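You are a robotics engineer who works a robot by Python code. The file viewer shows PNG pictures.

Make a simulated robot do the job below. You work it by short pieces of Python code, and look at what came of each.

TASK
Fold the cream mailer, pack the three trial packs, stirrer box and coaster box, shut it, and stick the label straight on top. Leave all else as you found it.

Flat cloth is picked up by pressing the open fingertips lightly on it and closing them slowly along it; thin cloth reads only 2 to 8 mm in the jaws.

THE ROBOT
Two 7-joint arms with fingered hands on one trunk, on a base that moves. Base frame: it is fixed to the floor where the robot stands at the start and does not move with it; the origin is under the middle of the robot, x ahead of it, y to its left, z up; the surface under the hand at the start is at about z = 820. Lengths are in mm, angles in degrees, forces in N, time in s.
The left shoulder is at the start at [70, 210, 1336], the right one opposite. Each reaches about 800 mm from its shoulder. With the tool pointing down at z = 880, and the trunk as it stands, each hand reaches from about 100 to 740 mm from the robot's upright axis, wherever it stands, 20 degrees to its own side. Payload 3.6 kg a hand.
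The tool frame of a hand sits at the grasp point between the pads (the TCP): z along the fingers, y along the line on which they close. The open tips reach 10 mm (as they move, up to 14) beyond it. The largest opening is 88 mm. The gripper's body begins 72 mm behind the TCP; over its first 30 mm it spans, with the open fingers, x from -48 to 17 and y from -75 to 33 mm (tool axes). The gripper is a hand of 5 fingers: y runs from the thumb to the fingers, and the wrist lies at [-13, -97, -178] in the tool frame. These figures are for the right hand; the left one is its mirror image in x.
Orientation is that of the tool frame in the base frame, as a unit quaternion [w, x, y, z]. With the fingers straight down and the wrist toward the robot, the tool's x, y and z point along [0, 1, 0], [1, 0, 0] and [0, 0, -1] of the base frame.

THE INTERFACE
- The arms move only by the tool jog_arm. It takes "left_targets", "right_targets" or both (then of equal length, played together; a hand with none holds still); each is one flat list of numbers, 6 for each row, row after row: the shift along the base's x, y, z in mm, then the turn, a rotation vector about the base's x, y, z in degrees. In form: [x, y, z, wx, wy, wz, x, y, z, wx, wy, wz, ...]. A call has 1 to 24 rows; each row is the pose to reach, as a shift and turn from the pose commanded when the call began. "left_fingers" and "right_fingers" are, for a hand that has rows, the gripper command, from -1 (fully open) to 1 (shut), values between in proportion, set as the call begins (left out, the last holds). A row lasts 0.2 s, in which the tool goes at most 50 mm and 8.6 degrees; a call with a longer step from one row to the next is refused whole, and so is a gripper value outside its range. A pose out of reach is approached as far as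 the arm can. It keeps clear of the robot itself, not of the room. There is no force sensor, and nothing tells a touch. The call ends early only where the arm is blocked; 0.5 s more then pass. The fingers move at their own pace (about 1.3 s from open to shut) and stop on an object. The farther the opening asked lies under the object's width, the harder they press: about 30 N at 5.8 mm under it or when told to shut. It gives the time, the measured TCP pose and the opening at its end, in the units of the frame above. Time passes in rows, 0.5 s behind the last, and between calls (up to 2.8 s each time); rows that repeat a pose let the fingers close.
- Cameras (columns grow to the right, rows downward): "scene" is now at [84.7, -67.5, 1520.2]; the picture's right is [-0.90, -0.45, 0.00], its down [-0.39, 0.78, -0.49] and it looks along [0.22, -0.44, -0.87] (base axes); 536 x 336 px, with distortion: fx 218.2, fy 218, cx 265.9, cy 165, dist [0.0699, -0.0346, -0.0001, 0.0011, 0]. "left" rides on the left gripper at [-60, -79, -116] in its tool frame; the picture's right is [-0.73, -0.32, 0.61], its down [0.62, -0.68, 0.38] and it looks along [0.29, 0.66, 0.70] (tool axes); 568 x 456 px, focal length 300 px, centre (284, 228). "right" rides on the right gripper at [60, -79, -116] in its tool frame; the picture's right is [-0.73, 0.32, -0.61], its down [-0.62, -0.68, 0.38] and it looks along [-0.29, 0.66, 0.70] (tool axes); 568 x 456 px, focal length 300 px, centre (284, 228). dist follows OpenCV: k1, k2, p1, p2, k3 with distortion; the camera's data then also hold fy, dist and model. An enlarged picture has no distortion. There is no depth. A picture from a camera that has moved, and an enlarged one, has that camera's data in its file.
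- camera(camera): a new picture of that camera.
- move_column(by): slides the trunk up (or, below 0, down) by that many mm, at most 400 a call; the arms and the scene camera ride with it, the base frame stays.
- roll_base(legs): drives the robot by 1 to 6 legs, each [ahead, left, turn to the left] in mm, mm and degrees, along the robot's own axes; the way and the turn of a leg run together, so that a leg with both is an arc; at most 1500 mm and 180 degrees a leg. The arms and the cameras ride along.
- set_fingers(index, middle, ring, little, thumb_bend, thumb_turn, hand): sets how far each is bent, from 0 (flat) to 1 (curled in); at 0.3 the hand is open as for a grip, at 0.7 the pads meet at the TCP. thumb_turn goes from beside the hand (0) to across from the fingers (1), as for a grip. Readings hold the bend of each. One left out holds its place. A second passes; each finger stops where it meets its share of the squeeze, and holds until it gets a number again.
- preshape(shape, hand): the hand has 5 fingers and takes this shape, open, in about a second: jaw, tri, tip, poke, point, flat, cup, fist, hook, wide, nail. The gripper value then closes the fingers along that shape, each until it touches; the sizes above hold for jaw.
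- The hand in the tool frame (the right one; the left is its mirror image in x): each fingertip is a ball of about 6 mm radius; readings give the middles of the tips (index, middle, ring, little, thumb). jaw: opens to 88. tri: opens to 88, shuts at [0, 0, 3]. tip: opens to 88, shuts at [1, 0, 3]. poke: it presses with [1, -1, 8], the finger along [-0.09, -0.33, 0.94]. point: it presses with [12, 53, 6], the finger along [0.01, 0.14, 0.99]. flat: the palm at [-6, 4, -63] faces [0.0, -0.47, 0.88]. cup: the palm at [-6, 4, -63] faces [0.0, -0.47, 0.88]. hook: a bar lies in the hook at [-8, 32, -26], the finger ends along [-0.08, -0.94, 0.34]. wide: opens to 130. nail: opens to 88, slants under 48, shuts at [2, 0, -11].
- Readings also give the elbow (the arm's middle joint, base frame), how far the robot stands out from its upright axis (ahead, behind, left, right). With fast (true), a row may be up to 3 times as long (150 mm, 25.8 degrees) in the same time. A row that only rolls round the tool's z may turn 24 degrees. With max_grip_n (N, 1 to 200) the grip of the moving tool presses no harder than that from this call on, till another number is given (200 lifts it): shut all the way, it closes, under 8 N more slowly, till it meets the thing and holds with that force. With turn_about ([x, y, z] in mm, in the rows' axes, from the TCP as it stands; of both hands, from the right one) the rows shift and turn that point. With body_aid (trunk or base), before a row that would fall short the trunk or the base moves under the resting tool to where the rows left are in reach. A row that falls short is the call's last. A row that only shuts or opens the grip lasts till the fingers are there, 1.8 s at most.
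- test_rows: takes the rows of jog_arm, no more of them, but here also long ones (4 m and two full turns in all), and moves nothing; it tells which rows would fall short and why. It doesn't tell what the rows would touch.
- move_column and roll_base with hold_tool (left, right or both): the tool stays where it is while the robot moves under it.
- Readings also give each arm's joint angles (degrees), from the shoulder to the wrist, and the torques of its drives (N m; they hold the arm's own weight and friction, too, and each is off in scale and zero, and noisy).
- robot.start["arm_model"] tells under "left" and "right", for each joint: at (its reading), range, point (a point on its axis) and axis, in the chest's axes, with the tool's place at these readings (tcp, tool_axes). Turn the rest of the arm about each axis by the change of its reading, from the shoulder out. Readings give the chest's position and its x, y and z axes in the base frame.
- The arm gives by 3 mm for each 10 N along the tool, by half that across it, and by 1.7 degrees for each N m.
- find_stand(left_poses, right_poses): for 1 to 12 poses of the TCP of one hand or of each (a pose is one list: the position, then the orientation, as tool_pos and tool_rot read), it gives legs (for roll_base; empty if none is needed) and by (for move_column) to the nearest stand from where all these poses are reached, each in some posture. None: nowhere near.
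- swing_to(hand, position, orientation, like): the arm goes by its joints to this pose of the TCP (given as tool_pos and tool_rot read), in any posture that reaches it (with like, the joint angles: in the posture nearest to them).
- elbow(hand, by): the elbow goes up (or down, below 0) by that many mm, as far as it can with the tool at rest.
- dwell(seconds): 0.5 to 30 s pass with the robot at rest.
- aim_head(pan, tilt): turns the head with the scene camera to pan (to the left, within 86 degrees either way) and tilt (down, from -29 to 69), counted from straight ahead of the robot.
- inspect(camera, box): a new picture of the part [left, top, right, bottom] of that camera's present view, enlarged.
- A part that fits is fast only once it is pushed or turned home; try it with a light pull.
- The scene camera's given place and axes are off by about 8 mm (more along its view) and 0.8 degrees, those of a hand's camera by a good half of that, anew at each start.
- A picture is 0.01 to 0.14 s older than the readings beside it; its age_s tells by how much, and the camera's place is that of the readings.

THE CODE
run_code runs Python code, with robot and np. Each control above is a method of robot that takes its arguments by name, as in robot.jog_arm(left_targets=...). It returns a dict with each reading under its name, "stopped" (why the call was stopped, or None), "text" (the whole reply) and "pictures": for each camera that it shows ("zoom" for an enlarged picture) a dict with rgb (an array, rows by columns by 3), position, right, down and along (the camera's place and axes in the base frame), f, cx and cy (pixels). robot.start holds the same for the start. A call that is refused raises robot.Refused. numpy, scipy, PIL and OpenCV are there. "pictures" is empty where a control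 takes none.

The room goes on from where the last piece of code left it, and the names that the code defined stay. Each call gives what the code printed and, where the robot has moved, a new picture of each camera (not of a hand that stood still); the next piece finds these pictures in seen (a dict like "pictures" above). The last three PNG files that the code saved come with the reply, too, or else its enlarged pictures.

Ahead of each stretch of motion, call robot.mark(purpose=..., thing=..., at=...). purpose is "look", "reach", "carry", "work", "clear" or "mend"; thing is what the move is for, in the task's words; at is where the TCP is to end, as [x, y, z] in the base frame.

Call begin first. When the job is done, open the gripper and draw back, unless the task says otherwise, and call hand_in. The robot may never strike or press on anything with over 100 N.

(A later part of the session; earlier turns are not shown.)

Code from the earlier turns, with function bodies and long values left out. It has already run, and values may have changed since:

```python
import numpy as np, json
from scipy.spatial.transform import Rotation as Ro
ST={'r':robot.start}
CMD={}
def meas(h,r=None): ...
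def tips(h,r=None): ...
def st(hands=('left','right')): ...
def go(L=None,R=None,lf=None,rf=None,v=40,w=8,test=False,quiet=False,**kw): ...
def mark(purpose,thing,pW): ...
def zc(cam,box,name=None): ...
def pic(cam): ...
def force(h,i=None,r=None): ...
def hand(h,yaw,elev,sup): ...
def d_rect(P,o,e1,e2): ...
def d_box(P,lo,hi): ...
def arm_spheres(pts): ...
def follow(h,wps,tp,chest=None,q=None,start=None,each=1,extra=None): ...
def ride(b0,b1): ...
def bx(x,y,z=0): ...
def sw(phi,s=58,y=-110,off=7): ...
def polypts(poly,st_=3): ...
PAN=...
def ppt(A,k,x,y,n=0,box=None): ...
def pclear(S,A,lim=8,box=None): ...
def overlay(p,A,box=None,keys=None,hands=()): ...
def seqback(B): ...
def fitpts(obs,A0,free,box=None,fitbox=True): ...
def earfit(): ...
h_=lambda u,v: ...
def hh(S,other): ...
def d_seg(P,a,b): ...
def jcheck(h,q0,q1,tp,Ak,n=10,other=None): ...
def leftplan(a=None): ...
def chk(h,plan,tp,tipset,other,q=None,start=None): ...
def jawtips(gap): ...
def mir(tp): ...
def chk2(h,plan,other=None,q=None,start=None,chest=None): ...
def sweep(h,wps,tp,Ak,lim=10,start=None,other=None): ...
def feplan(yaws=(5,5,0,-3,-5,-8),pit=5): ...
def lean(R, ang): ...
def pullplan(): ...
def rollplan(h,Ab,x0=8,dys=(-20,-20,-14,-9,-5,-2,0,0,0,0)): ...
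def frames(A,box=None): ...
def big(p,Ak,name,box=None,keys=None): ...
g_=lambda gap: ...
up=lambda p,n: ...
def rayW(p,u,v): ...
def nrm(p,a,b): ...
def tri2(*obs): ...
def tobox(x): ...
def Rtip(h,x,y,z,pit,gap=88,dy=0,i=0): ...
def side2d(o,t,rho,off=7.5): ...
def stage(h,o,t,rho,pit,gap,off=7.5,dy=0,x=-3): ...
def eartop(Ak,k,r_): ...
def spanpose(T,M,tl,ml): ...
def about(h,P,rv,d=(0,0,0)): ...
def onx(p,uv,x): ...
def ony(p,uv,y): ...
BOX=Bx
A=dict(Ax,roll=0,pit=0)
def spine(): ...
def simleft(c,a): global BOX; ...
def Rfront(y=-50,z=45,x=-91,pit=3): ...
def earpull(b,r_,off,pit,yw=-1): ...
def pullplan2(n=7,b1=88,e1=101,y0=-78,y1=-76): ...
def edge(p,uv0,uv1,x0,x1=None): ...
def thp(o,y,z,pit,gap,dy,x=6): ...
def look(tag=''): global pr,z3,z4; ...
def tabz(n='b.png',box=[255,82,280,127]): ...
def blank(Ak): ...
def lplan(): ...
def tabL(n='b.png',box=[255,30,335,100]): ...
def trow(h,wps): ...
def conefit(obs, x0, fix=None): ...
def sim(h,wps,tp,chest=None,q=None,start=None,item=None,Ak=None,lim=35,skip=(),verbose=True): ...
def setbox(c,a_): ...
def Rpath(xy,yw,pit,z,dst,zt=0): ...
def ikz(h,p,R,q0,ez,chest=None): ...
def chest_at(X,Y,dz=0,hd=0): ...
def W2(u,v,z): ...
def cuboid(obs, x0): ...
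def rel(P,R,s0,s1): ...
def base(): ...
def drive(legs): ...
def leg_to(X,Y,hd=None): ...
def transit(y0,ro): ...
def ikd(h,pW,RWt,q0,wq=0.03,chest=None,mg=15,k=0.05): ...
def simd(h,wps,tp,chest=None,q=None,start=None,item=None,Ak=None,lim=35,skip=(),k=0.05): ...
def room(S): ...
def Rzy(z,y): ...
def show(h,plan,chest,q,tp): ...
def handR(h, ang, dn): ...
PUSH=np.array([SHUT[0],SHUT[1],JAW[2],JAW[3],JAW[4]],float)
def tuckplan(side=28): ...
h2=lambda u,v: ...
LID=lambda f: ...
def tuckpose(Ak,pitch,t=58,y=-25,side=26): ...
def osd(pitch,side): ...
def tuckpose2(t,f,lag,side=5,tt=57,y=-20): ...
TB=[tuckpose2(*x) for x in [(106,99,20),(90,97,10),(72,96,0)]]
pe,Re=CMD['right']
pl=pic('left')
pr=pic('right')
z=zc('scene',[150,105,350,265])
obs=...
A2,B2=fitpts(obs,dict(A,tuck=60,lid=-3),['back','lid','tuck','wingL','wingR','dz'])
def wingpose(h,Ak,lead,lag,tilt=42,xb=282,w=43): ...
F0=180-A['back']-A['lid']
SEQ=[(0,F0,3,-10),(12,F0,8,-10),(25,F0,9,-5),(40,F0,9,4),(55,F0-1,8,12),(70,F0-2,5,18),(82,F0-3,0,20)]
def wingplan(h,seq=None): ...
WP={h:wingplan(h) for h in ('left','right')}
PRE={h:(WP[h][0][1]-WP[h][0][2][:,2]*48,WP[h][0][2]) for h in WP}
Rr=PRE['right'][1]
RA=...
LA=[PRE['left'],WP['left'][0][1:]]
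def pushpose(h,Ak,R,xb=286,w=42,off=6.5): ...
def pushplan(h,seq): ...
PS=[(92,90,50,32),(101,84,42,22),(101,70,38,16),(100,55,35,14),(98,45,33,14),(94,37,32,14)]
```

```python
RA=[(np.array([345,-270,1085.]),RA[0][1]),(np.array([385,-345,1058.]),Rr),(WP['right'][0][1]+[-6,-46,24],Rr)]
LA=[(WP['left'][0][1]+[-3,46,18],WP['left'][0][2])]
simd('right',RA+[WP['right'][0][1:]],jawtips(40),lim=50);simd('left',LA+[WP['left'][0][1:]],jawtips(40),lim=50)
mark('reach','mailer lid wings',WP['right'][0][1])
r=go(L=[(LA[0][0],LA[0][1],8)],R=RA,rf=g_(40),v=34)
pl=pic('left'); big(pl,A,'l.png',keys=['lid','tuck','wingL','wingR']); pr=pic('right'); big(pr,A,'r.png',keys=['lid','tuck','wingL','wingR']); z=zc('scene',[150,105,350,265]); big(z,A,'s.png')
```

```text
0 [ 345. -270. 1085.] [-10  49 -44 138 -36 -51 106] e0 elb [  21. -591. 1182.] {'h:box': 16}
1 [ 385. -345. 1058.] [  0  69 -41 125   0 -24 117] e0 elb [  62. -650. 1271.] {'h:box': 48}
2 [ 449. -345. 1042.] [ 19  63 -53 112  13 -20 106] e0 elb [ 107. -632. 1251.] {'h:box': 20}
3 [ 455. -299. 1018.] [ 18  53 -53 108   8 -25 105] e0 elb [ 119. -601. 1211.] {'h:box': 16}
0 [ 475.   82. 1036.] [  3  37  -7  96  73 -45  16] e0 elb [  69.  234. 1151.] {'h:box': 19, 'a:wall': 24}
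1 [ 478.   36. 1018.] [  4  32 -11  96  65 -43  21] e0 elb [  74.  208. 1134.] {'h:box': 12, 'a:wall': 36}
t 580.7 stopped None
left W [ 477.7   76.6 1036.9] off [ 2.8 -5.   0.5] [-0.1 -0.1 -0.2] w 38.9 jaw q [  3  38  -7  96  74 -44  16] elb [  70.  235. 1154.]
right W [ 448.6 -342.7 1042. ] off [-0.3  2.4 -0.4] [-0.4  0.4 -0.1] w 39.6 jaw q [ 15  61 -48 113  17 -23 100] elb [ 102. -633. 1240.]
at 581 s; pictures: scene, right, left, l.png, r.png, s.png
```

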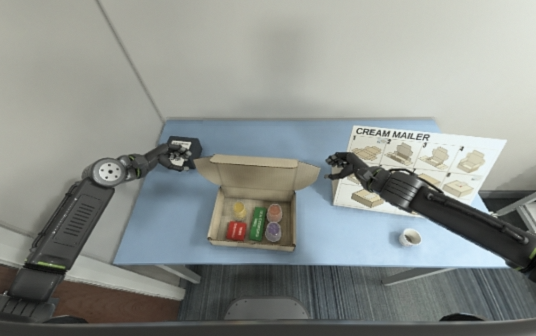

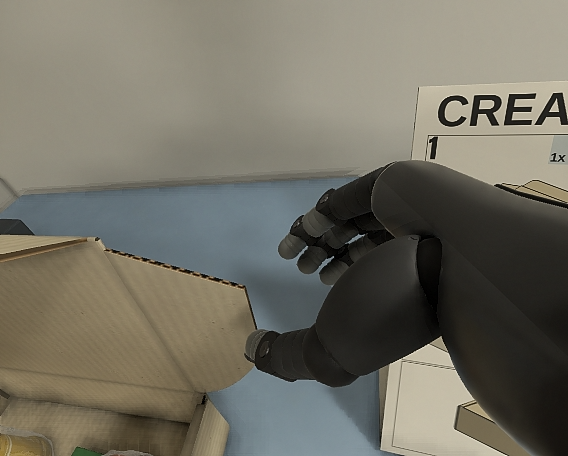

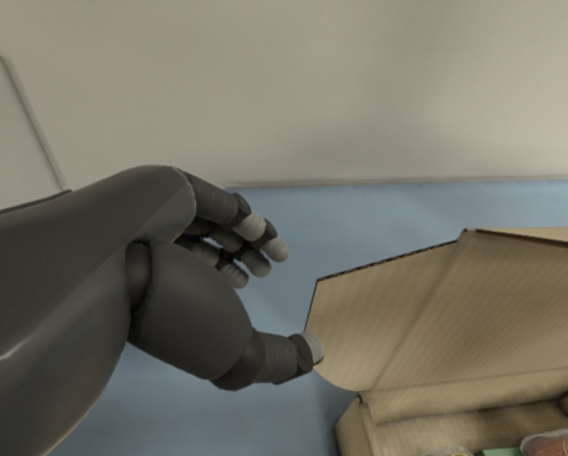

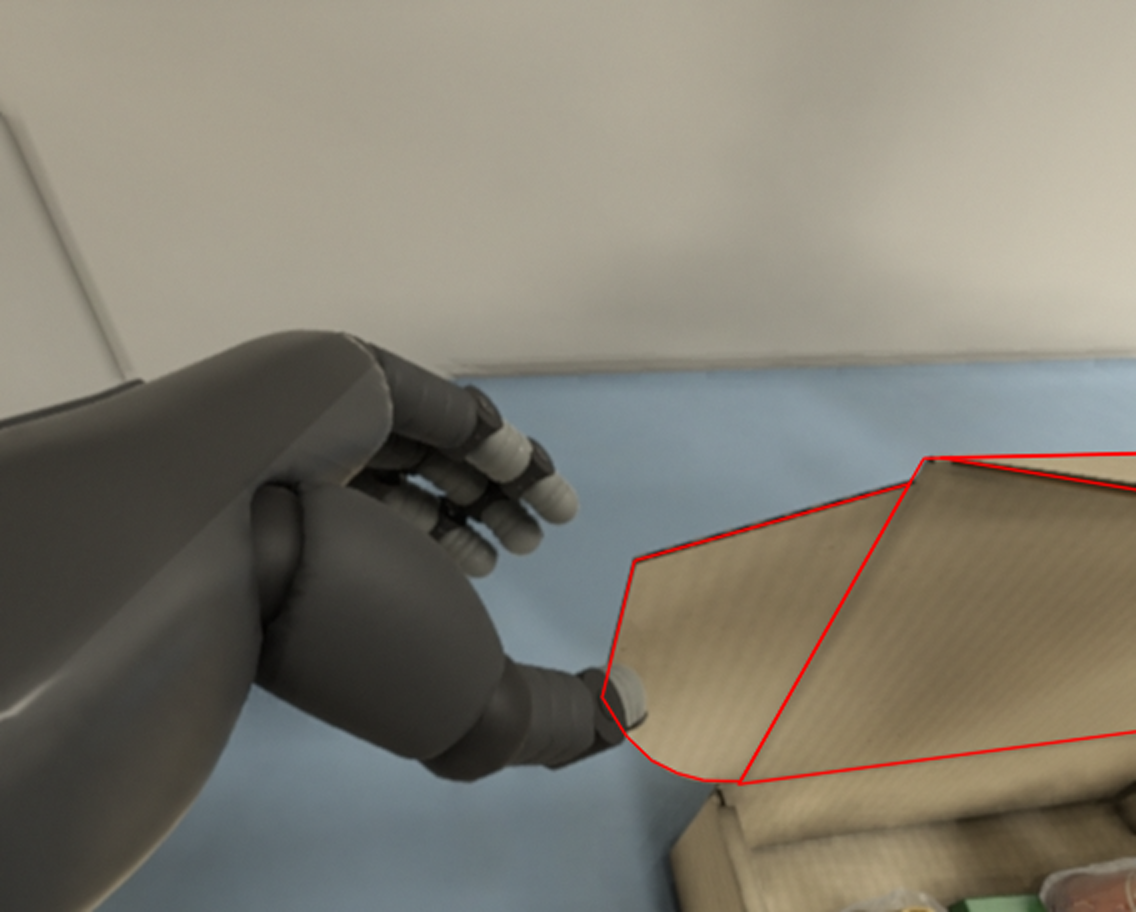

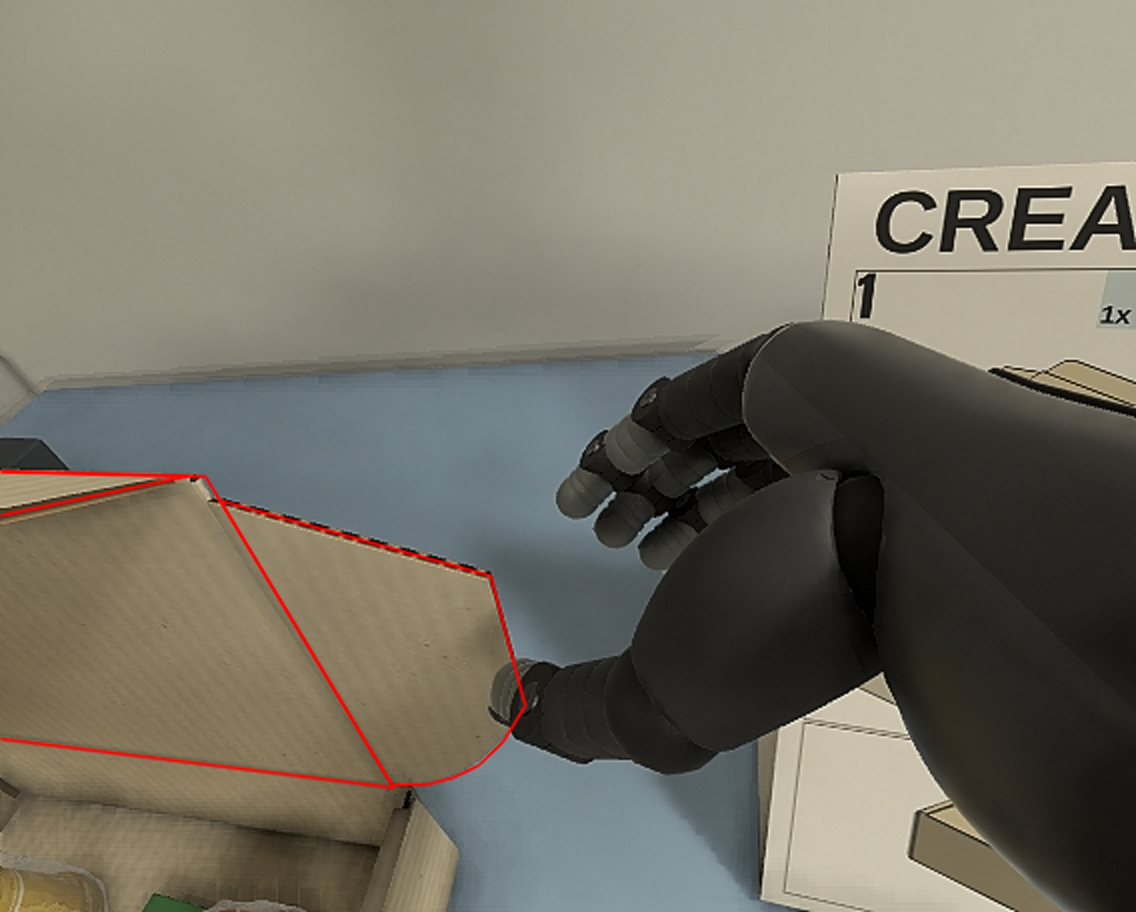

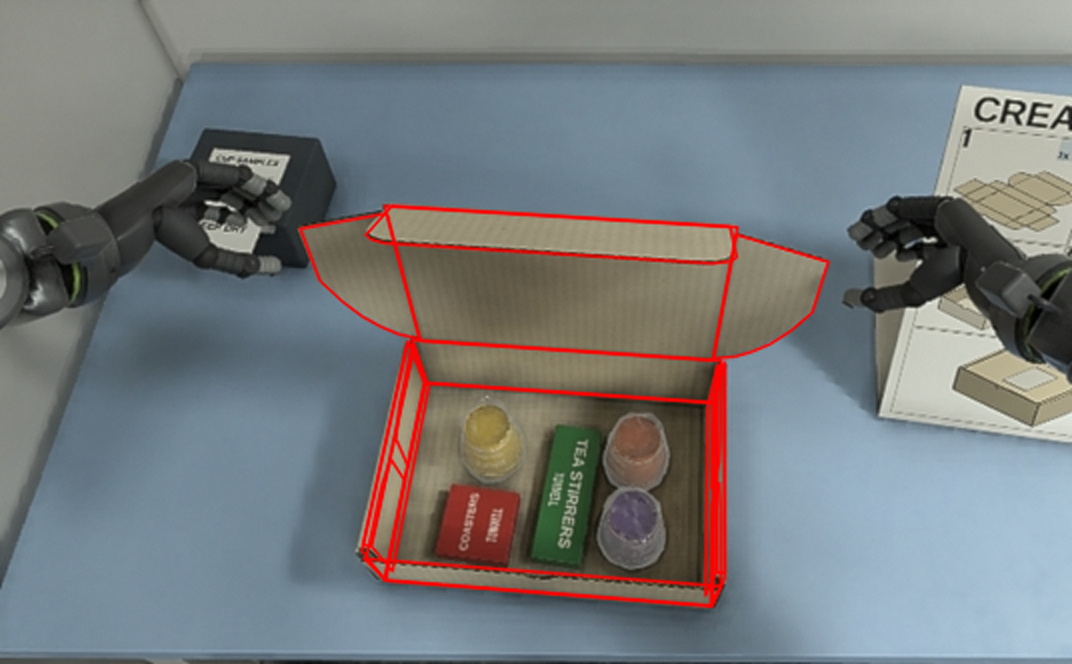

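```python
OFF={'left':np.array([-2,4,0.]),'right':np.array([0,-2,0.])}
def both(plan,i0,i1): return {('L' if h=='left' else 'R'):[(p+OFF[h],R) for _,p,R in plan[h][i0:i1]] for h in plan}
r=go(**both(WP,0,1),v=18,lf=g_(24),rf=g_(24),quiet=True)
for h in OFF: print(h,(meas(h)[0]-WP[h][0][1]).round(1))
r=go(**both(WP,0,1),lf=1,rf=1,max_grip_n=25);print(r['left_fingertips'],r['right_fingertips'])
z=zc('scene',[150,105,350,265]); big(z,A,'s.png')
for h,k in (('left','wingL'),('right','wingR')):
    Rk,tk=frames(A)[k];print(((tips(h)-tk)@Rk).round(1).T)
```

```text
left [-0.1  0.6 -0.8]
right [ 0.3 -0.  -1. ]
t 583.9 stopped None
left W [ 477.9   35.8 1017.2] off [ 2.  -3.9 -1.2] [-0.1 -0.1 -0.2] w 0.6 jaw q [  3  33 -11  96  66 -41  20] elb [  70.  208. 1138.]
right W [ 455.3 -298.6 1017.1] off [ 0.4  2.6 -1.3] [-0.3  0.2  0. ] w 2.1 jaw q [ 16  52 -50 109  11 -26 101] elb [ 114. -600. 1201.]
[[-5.7, 3.1, 3.1], [9.4, 4.5, 3.2], [22.3, 6.0, -0.3], [36.6, 1.0, -10.1], [0.6, -5.0, 1.1]] [[3.8, 2.1, 1.4], [-7.3, 2.9, 2.3], [-24.0, 3.0, -0.4], [-35.7, 2.1, -10.0], [0.5, -6.9, 1.4]]
[[285.  273.9 266.8 262.  280.7]
 [162.5 172.7 184.1 199.8 166.6]
 [ -3.3  -4.2  -4.5   2.9   5.2]]
[[ 284.5  275.8  265.2  262.9  281. ]
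 [-164.  -171.  -184.2 -198.8 -164.7]
 [  -2.7   -3.3   -2.3    1.     6.2]]
at 584 s; pictures: scene, right, left, s.png
```

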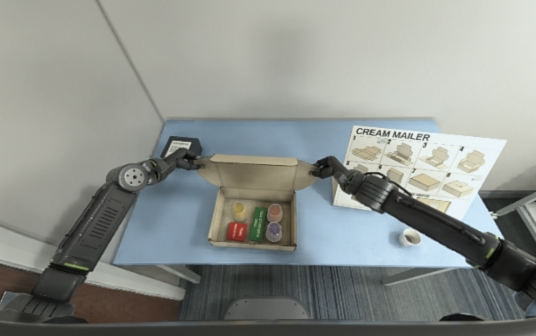

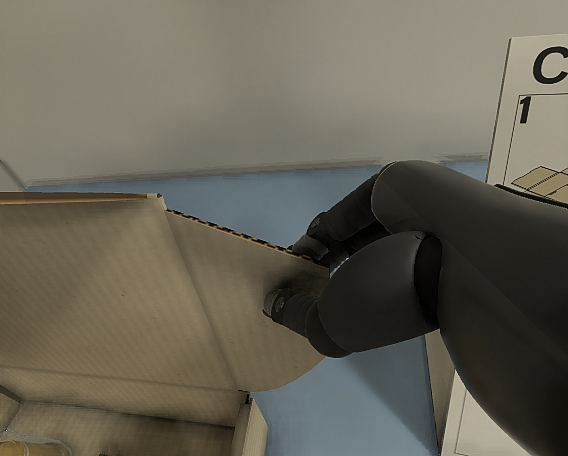

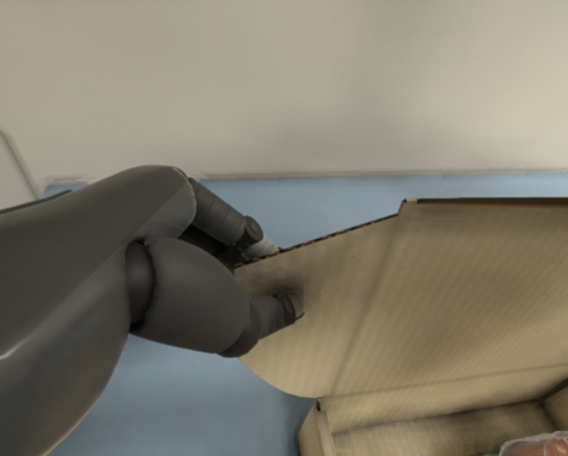

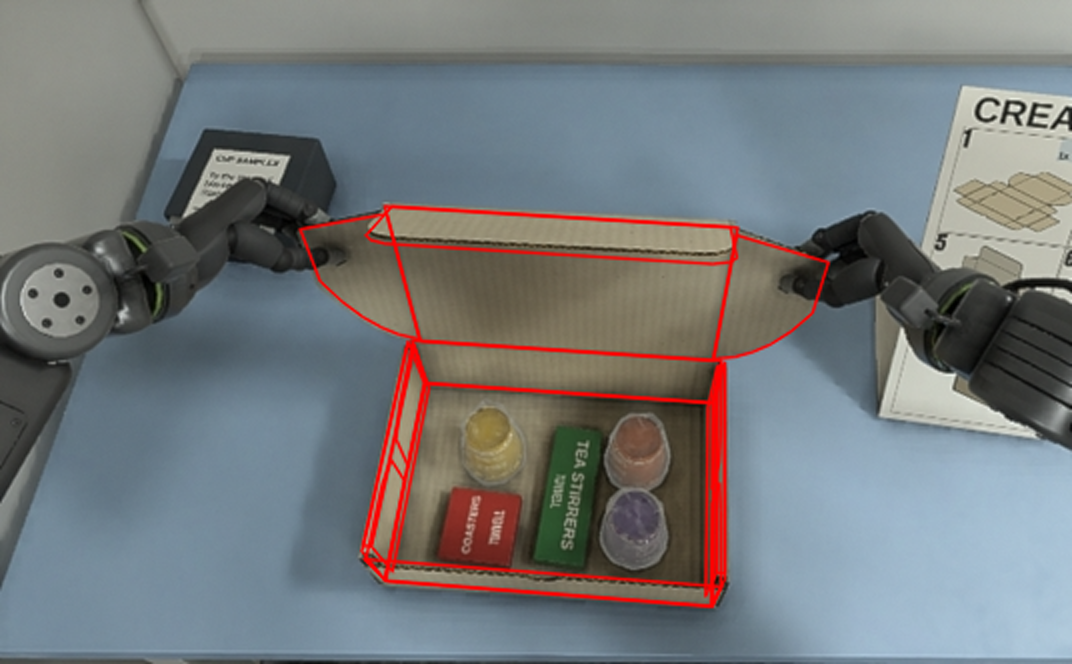

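```python
mark('work','mailer lid wings',WP['right'][-1][1])
r=go(**both(WP,1,4),v=8,w=5);print(r['left_fingertips'],r['right_fingertips'],force('left')[0],force('right')[0])
Ak=WP['left'][3][0]
pl=pic('left'); big(pl,Ak,'l.png',keys=['lid','tuck','wingL','wingR']); pr=pic('right'); big(pr,Ak,'r.png',keys=['lid','tuck','wingL','wingR']); z=zc('scene',[150,105,350,265]); big(z,Ak,'s.png')
```

```text
t 586.5 stopped None
left W [ 448.3   30.5 1020.8] off [ 1.3 -0.7 -0.3] [ 0.8 -0.1 -0.4] w 0.2 jaw q [-10   9  -2 117   7 -56  65] elb [  10.   94. 1094.]
right W [ 426.4 -289.9 1021.4] off [-1.  -1.2  0.3] [-0.1  0.2 -0.1] w 1.7 jaw q [  0  30 -37 121 -15 -69 118] elb [  61. -513. 1124.]
[[-5.6, 2.4, 3.5], [10.3, 5.2, 4.0], [22.9, 7.8, -0.4], [35.9, -0.3, -11.4], [1.4, -6.4, 1.0]] [[5.8, 2.8, 3.5], [-7.0, 4.3, 2.7], [-23.0, 4.8, 0.3], [-35.7, 2.1, -10.0], [0.2, -7.6, 1.3]] [-5.3 -3.9  4.3] [-3.6  2.1  3.4]
at 586 s; pictures: scene, right, left, l.png, r.png, s.png
```

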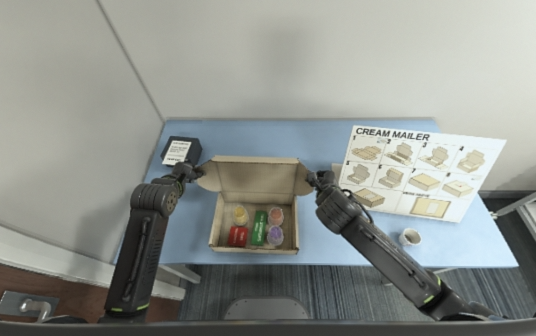

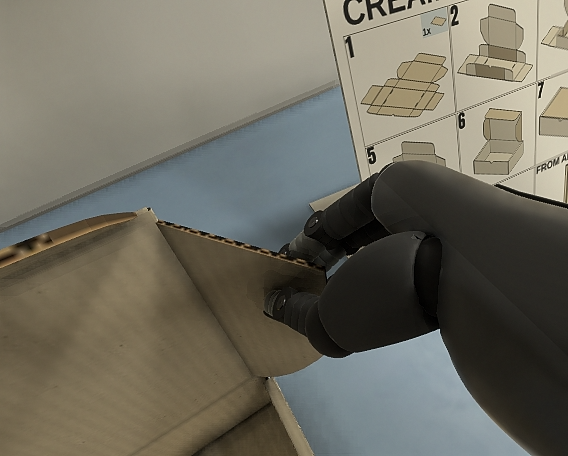

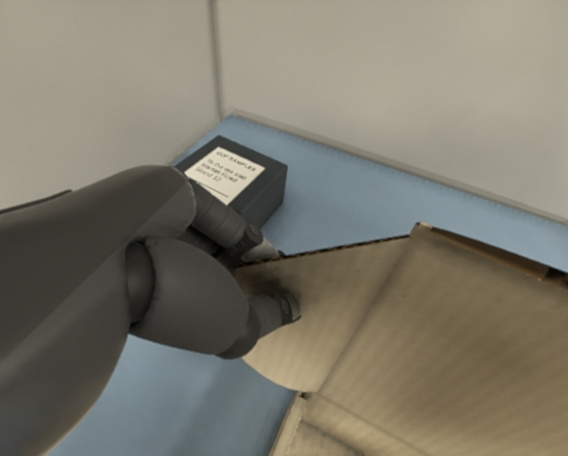

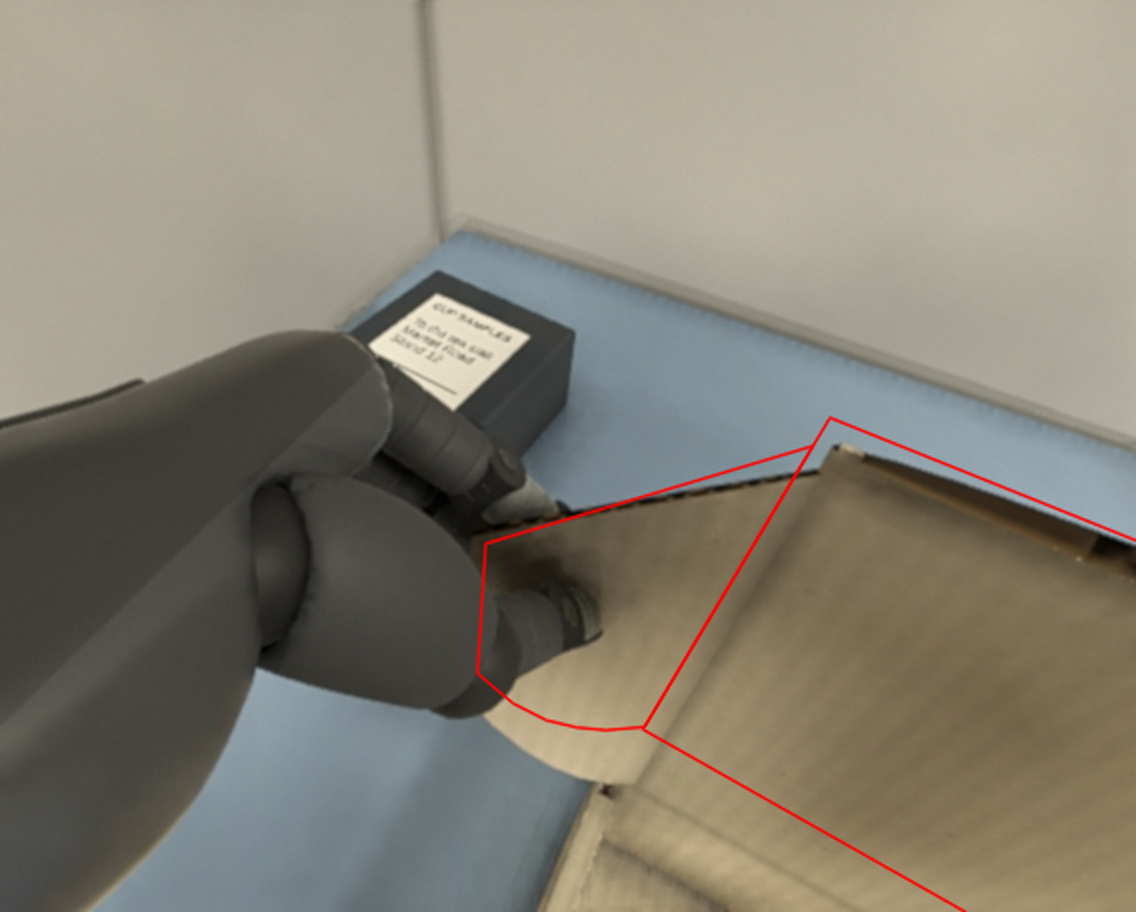

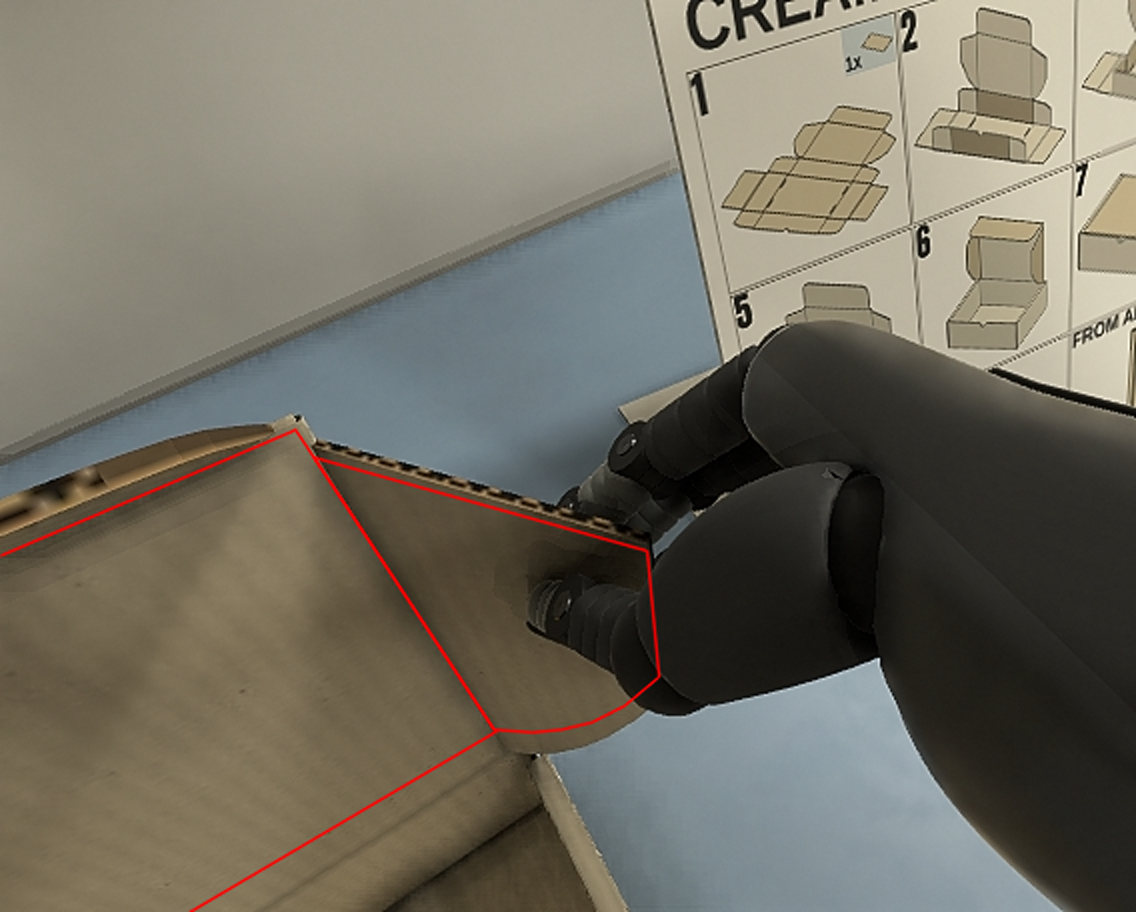

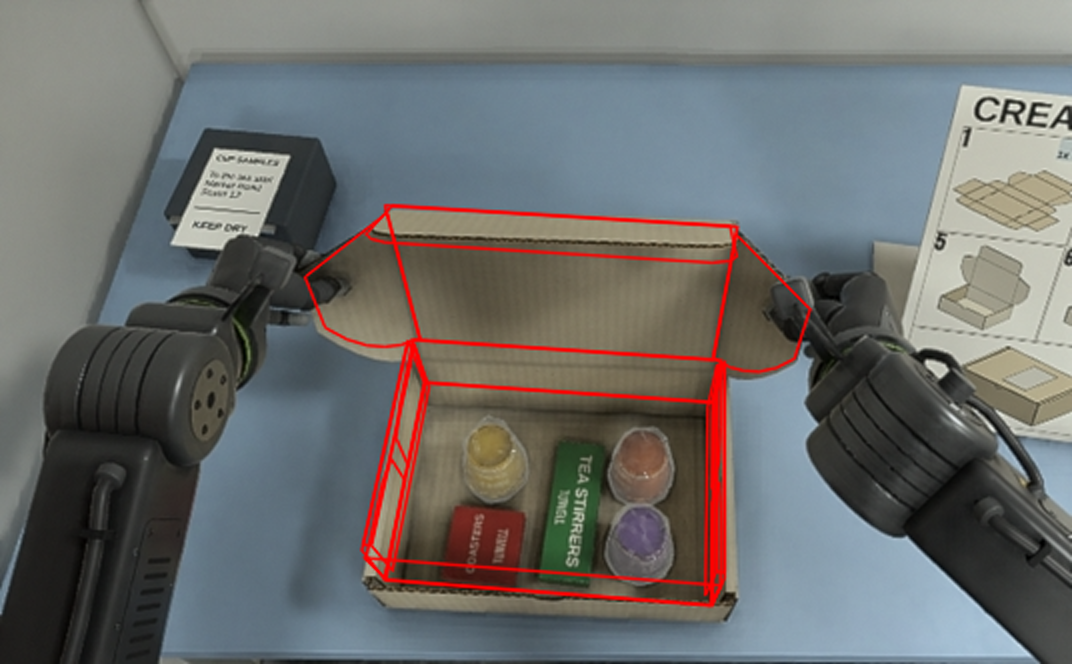

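```python
print(PAN)
z=zc('scene',[150,105,350,265]); pl=pic('left'); pr=pic('right')
print(z['rgb'].shape)
up(z,'z.png'); up(pl,'pl.png'); up(pr,'pr.png')
st()
```

```text
{'base': (None, None, None, [(-87.5, -131.5), (87.5, -131.5), (87.5, 131.5), (-87.5, 131.5)]), 'front': ('base', (-87.5, 0), (0, 1), [(-164.5, -130), (-87.5, -130), (-87.5, 130), (-164.5, 130)]), 'back': ('base', (87.5, 0), (0, -1), [(164.5, -130), (87.5, -130), (87.5, 130), (164.5, 130)]), 'lid': ('back', (164.5, 0), (0, -1), [(164.5, -123), (333, -123), (333, 123), (164.5, 123)]), 'tuck': ('lid', (333, 0), (0, -1), [(333, -118), (392, -118), (400, -113), (405, -102), (405, 102), (400, 113), (392, 118), (333, 118)]), 'feL': ('front', (0, 130), (1, 0), [(-89, 130), (-89, 211), (-146, 211), (-158, 187), (-161, 130)]), 'beL': ('back', (0, 130), (1, 0), [(89, 130), (89, 211), (146, 211), (158, 187), (161, 130)]), 'wingL': ('lid', (0, 123), (1, 0), [(167, 123), (172, 140), (181, 153), (194, 166), (214, 179), (240, 191), (302, 191), (325, 123)]), 'outL': ('base', (0, 131.5), (1, 0), [(-87, 131.5), (87, 131.5), (87, 212), (-87, 212)]), 'spL': ('outL', (0, 212), (1, 0), [(-83, 212), (83, 212), (83, 218), (-83, 218)]), 'inL': ('spL', (0, 218), (1, 0), [(-83, 218), (83, 218), (81, 294), (-81, 294)]), 'feR': ('front', (0, -130), (-1, 0), [(-89, -130), (-89, -211), (-146, -211), (-158, -187), (-161, -130)]), 'beR': ('back', (0, -130), (-1, 0), [(89, -130), (89, -211), (146, -211), (158, -187), (161, -130)]), 'wingR': ('lid', (0, -123), (-1, 0), [(167, -123), (172, -140), (181, -153), (194, -166), (214, -179), (240, -191), (302, -191), (325, -123)]), 'outR': ('base', (0, -131.5), (-1, 0), [(-87, -131.5), (87, -131.5), (87, -212), (-87, -212)]), 'spR': ('outR', (0, -212), (-1, 0), [(-83, -212), (83, -212), (83, -218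), (-83, -218)]), 'inR': ('spR', (0, -218), (-1, 0), [(-83, -218), (83, -218), (81, -294), (-81, -294)])}
(332, 536, 3)
t 586.5 stopped None
left W [ 448.3   30.5 1020.8] off [ 1.3 -0.7 -0.3] [ 0.8 -0.1 -0.4] w 0.2 jaw q [-10   9  -2 117   7 -56  65] elb [  10.   94. 1094.]
right W [ 426.4 -289.9 1021.4] off [-1.  -1.2  0.3] [-0.1  0.2 -0.1] w 1.7 jaw q [  0  30 -37 121 -15 -69 118] elb [  61. -513. 1124.]
at 586 s; pictures: z.png, pl.png, pr.png
```

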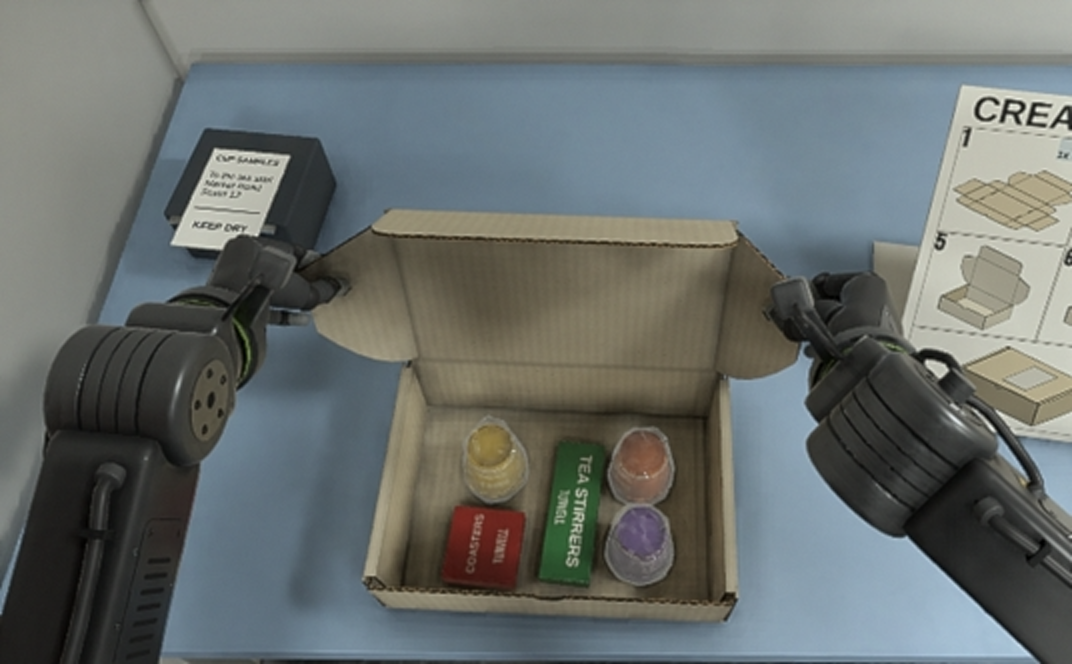

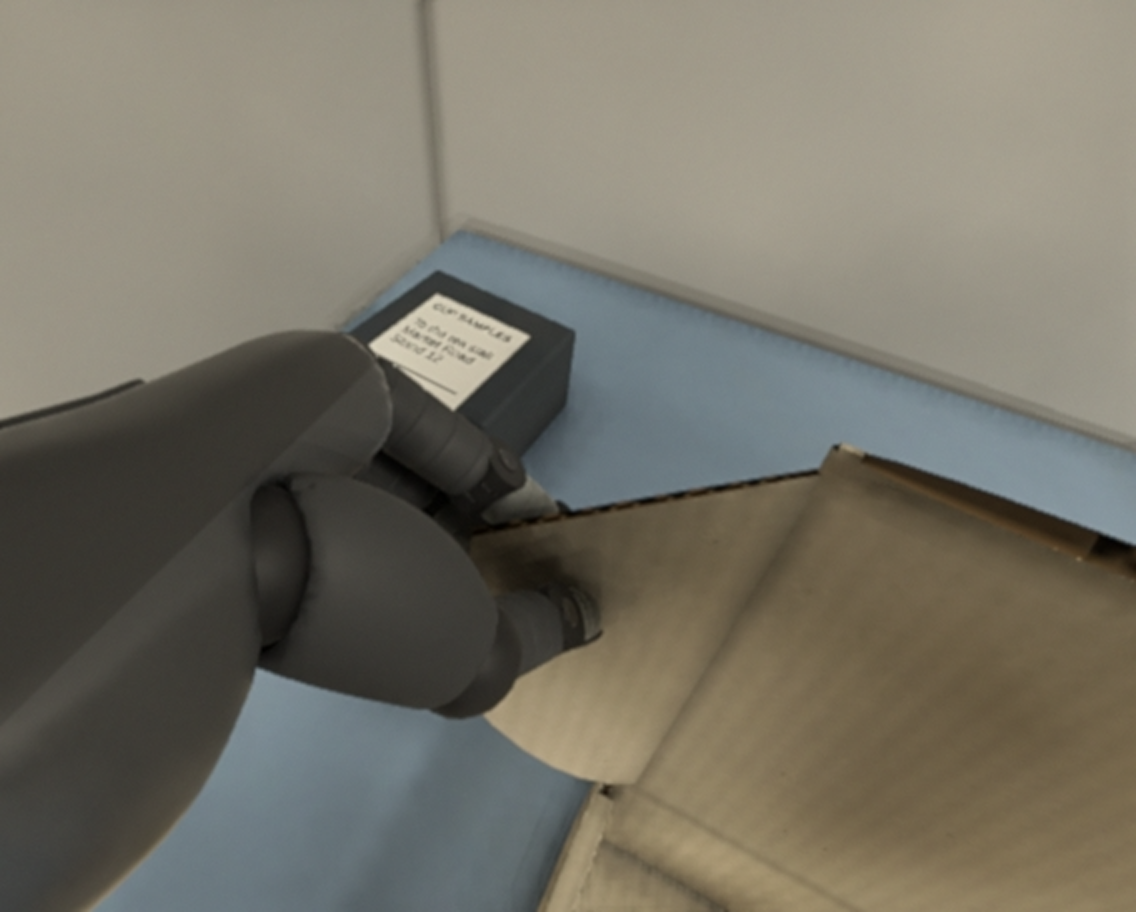

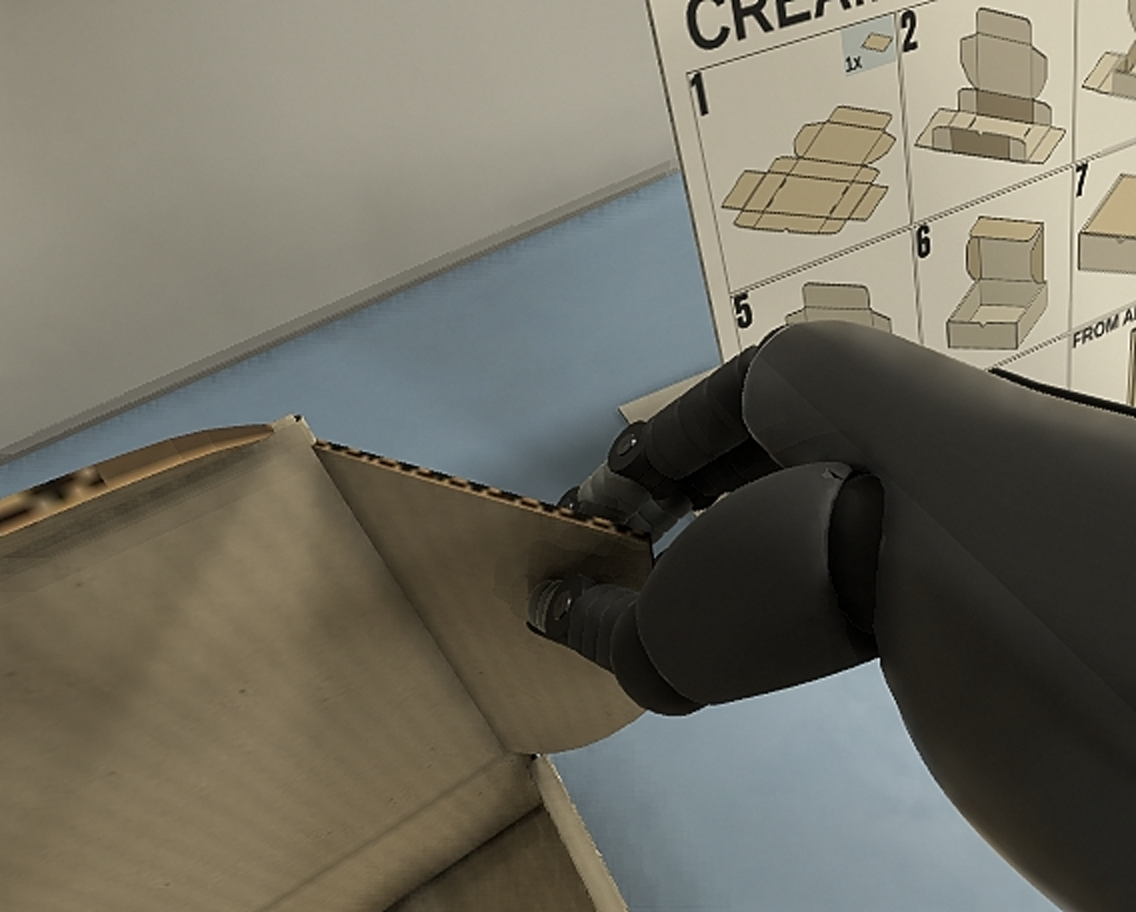

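```python
obs=[(z,'base',(-89,133),h2(384,606)),(z,'base',(-89,-133),h2(726,620)),
(z,'front',(-164.5,130),h2(366,581)),(z,'front',(-164.5,-130),h2(736,598)),
(z,'lid',(165,121.5),h2(414,359)),(z,'lid',(165,-121.5),h2(720,373)),
(z,'lid',(333,122),h2(387,211)),(z,'lid',(333,-122),h2(735,222)),
(z,'wingL',(240,191),h2(318,332)),(z,'wingL',(302,191),h2(298,272)),(z,'wingR',(302,-191),h2(787,280)),
(pl,'lid',(333,122),h2(836,446)),(pl,'wingL',(302,191),h2(472,535)),(pl,'lid',(165,121.5),h2(637,785)),
(pr,'lid',(333,-122),h2(300,417)),(pr,'wingR',(302,-191),h2(650,540)),(pr,'lid',(165,-121.5),h2(505,752))]
A1,B1=fitpts(obs,dict(A,wingL=30,wingR=40),['lid','wingL','wingR','pit','dz','back'])
big(z,A1,'z.png',B1,['base','front','back','lid','tuck','wingL','wingR']);big(pl,A1,'pl.png',B1,['lid','tuck','wingL','back']);big(pr,A1,'pr.png',B1,['lid','tuck','wingR','back'])
for h in ['left','right']: print(h,force(h))
```

```text
fit {'lid': -9.7, 'wingL': 32.7, 'wingR': 48.0, 'pit': 2.0, 'dz': 2.6, 'back': 89.0} [ 348.5 -129.4] -1.5 res [ 1.9  0.3  2.   2.4  3.5  6.2  2.8  4.2  0.2  1.4 14.2  3.6  1.4  2.9
  2.9  5.9  1.7]
left (array([-5.3, -3.9,  4.3]), array([-2.6, -2.8,  5.3, -1.7,  3.4,  1.4, -2.8]))
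right (array([-3.6,  2.1,  3.4]), array([-4. ,  0.9, -2.1, -0.6, -3. ,  1.5, -2.3]))
at 586 s; pictures: z.png, pl.png, pr.png
```

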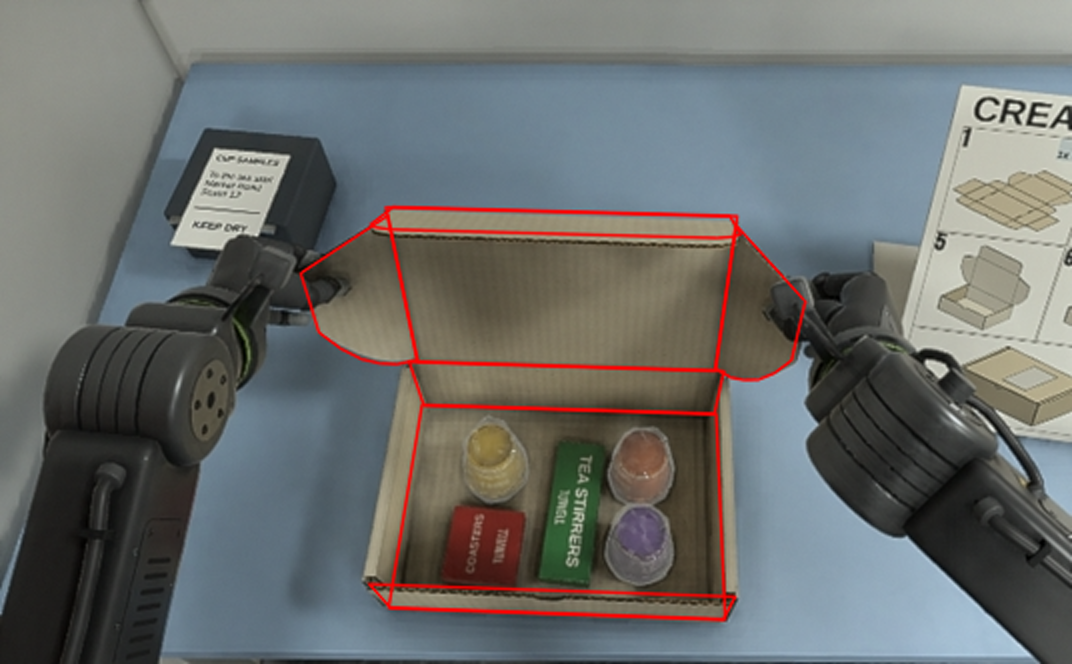

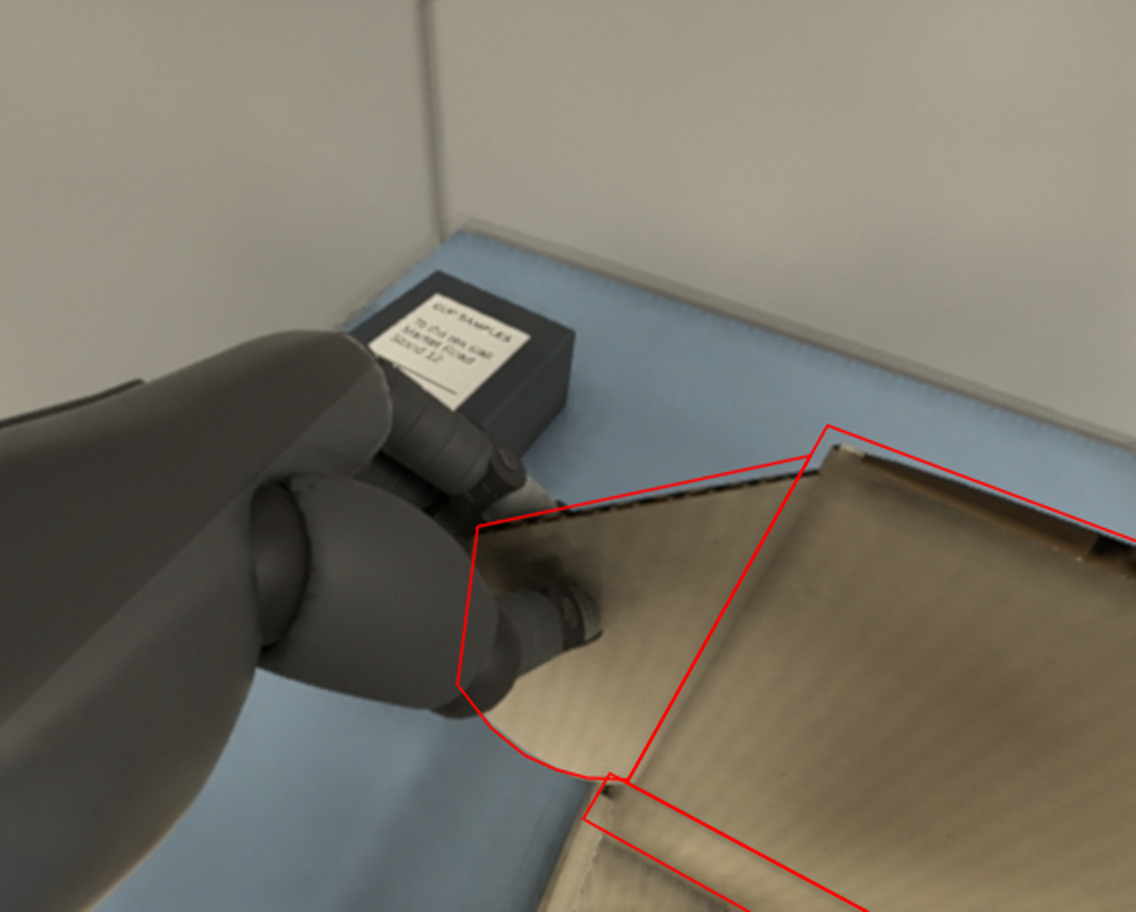

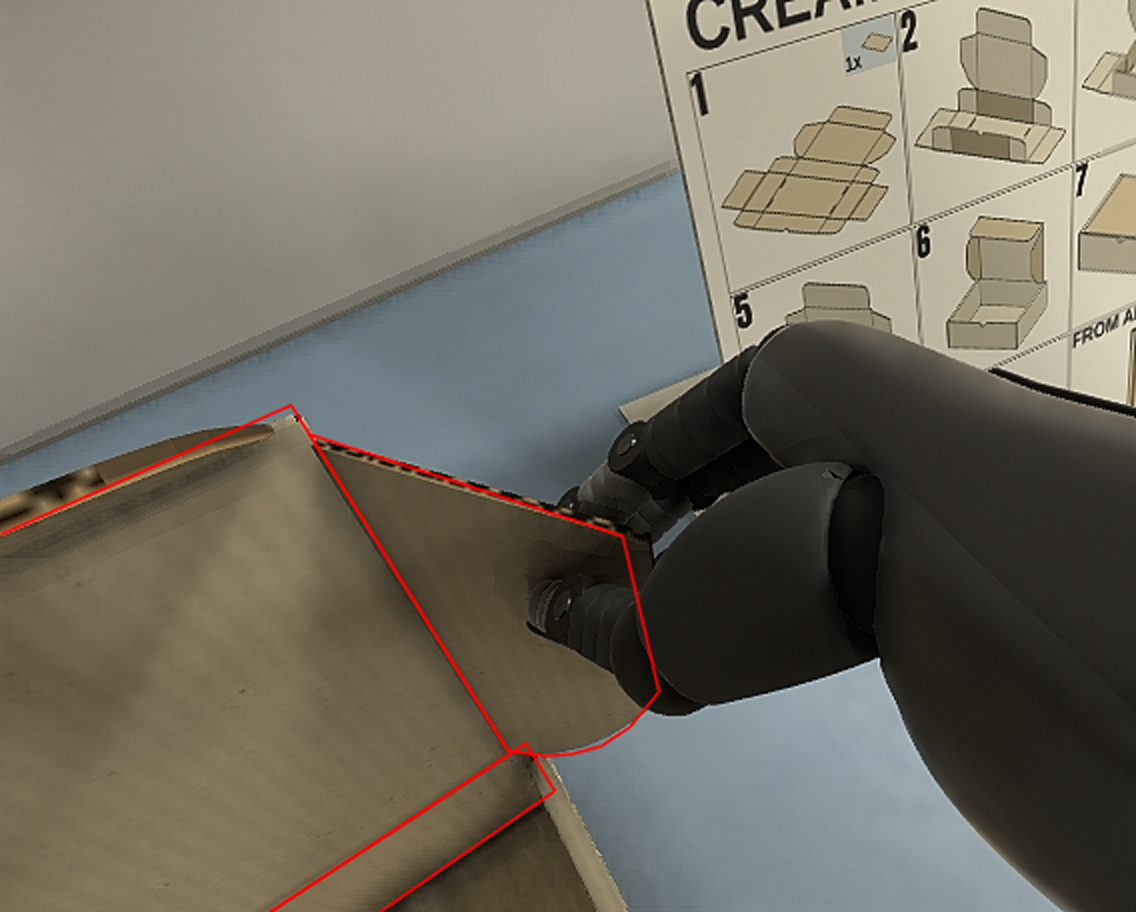

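```python
obs2=[o for o in obs if not (o[0] is z and o[1]=='wingR')]
for free in (['lid','wingL','wingR'],['lid','wingL','wingR','pit'],['lid','wingL','wingR','pit','dz','front']):
    A1,B1=fitpts(obs2,dict(A,wingL=30,wingR=40),free)
A1,B1=fitpts(obs2,dict(A,wingL=30,wingR=40),['lid','wingL','wingR','pit'])
def inpanel(Ak,k,P,box=None):
    R,t=frames(Ak,box)[k];return R.T@(np.array(P)-t)
for h,k in (('left','wingL'),('right','wingR')):
    p,R=meas(h)[:2]
    print(h,inpanel(A1,k,p,B1).round(1)); print(np.array([inpanel(A1,k,t,B1) for t in tips(h)]).round(1))
    print('tool axes in panel',(frames(A1,B1)[k][0].T@R).round(2))
```

```text
fit {'lid': -8.7, 'wingL': 29.9, 'wingR': 43.0} [ 351.1 -129.6] -2.0 res [2.5 1.2 3.1 2.7 4.9 5.4 0.3 1.4 0.9 1.4 0.6 0.9 1.6 1.1 0.9 1.4]
fit {'lid': -6.7, 'wingL': 29.7, 'wingR': 43.1, 'pit': 2.1} [ 348.3 -129.6] -1.9 res [1.2 1.6 2.  1.7 5.  5.4 0.4 1.4 0.9 1.4 0.5 0.9 1.6 1.1 1.  1.4]
fit {'lid': -6.2, 'wingL': 30.2, 'wingR': 43.7, 'pit': 2.2, 'dz': 4.2, 'front': 86.4} [ 347.5 -129.8] -2.0 res [1.2 1.8 1.2 1.1 4.6 4.8 0.6 2.1 0.8 1.6 1.3 0.7 1.2 1.  0.1 1.4]
fit {'lid': -6.7, 'wingL': 29.7, 'wingR': 43.1, 'pit': 2.1} [ 348.3 -129.6] -1.9 res [1.2 1.6 2.  1.7 5.  5.4 0.4 1.4 0.9 1.4 0.5 0.9 1.6 1.1 1.  1.4]
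left [284.  168.3  -2.2]
[[286.2 162.8  -5.9]
 [273.6 172.9  -6.7]
 [266.7 184.6  -6.7]
 [263.2 198.9   5.1]
 [282.  166.8   4. ]]
tool axes in panel [[-0.78  0.03 -0.63]
 [ 0.62  0.24 -0.75]
 [ 0.13 -0.97 -0.21]]
right [ 282.5 -169.8   -0.6]
[[ 284.9 -163.7   -3.9]
 [ 275.4 -172.3   -4.8]
 [ 264.3 -184.1   -4.4]
 [ 260.7 -199.8   -0.4]
 [ 281.8 -168.     6.8]]
tool axes in panel [[ 0.79  0.01 -0.62]
 [ 0.62 -0.08  0.78]
 [-0.04 -1.   -0.07]]
at 586 s; pictures: none, as the robot has not moved
```

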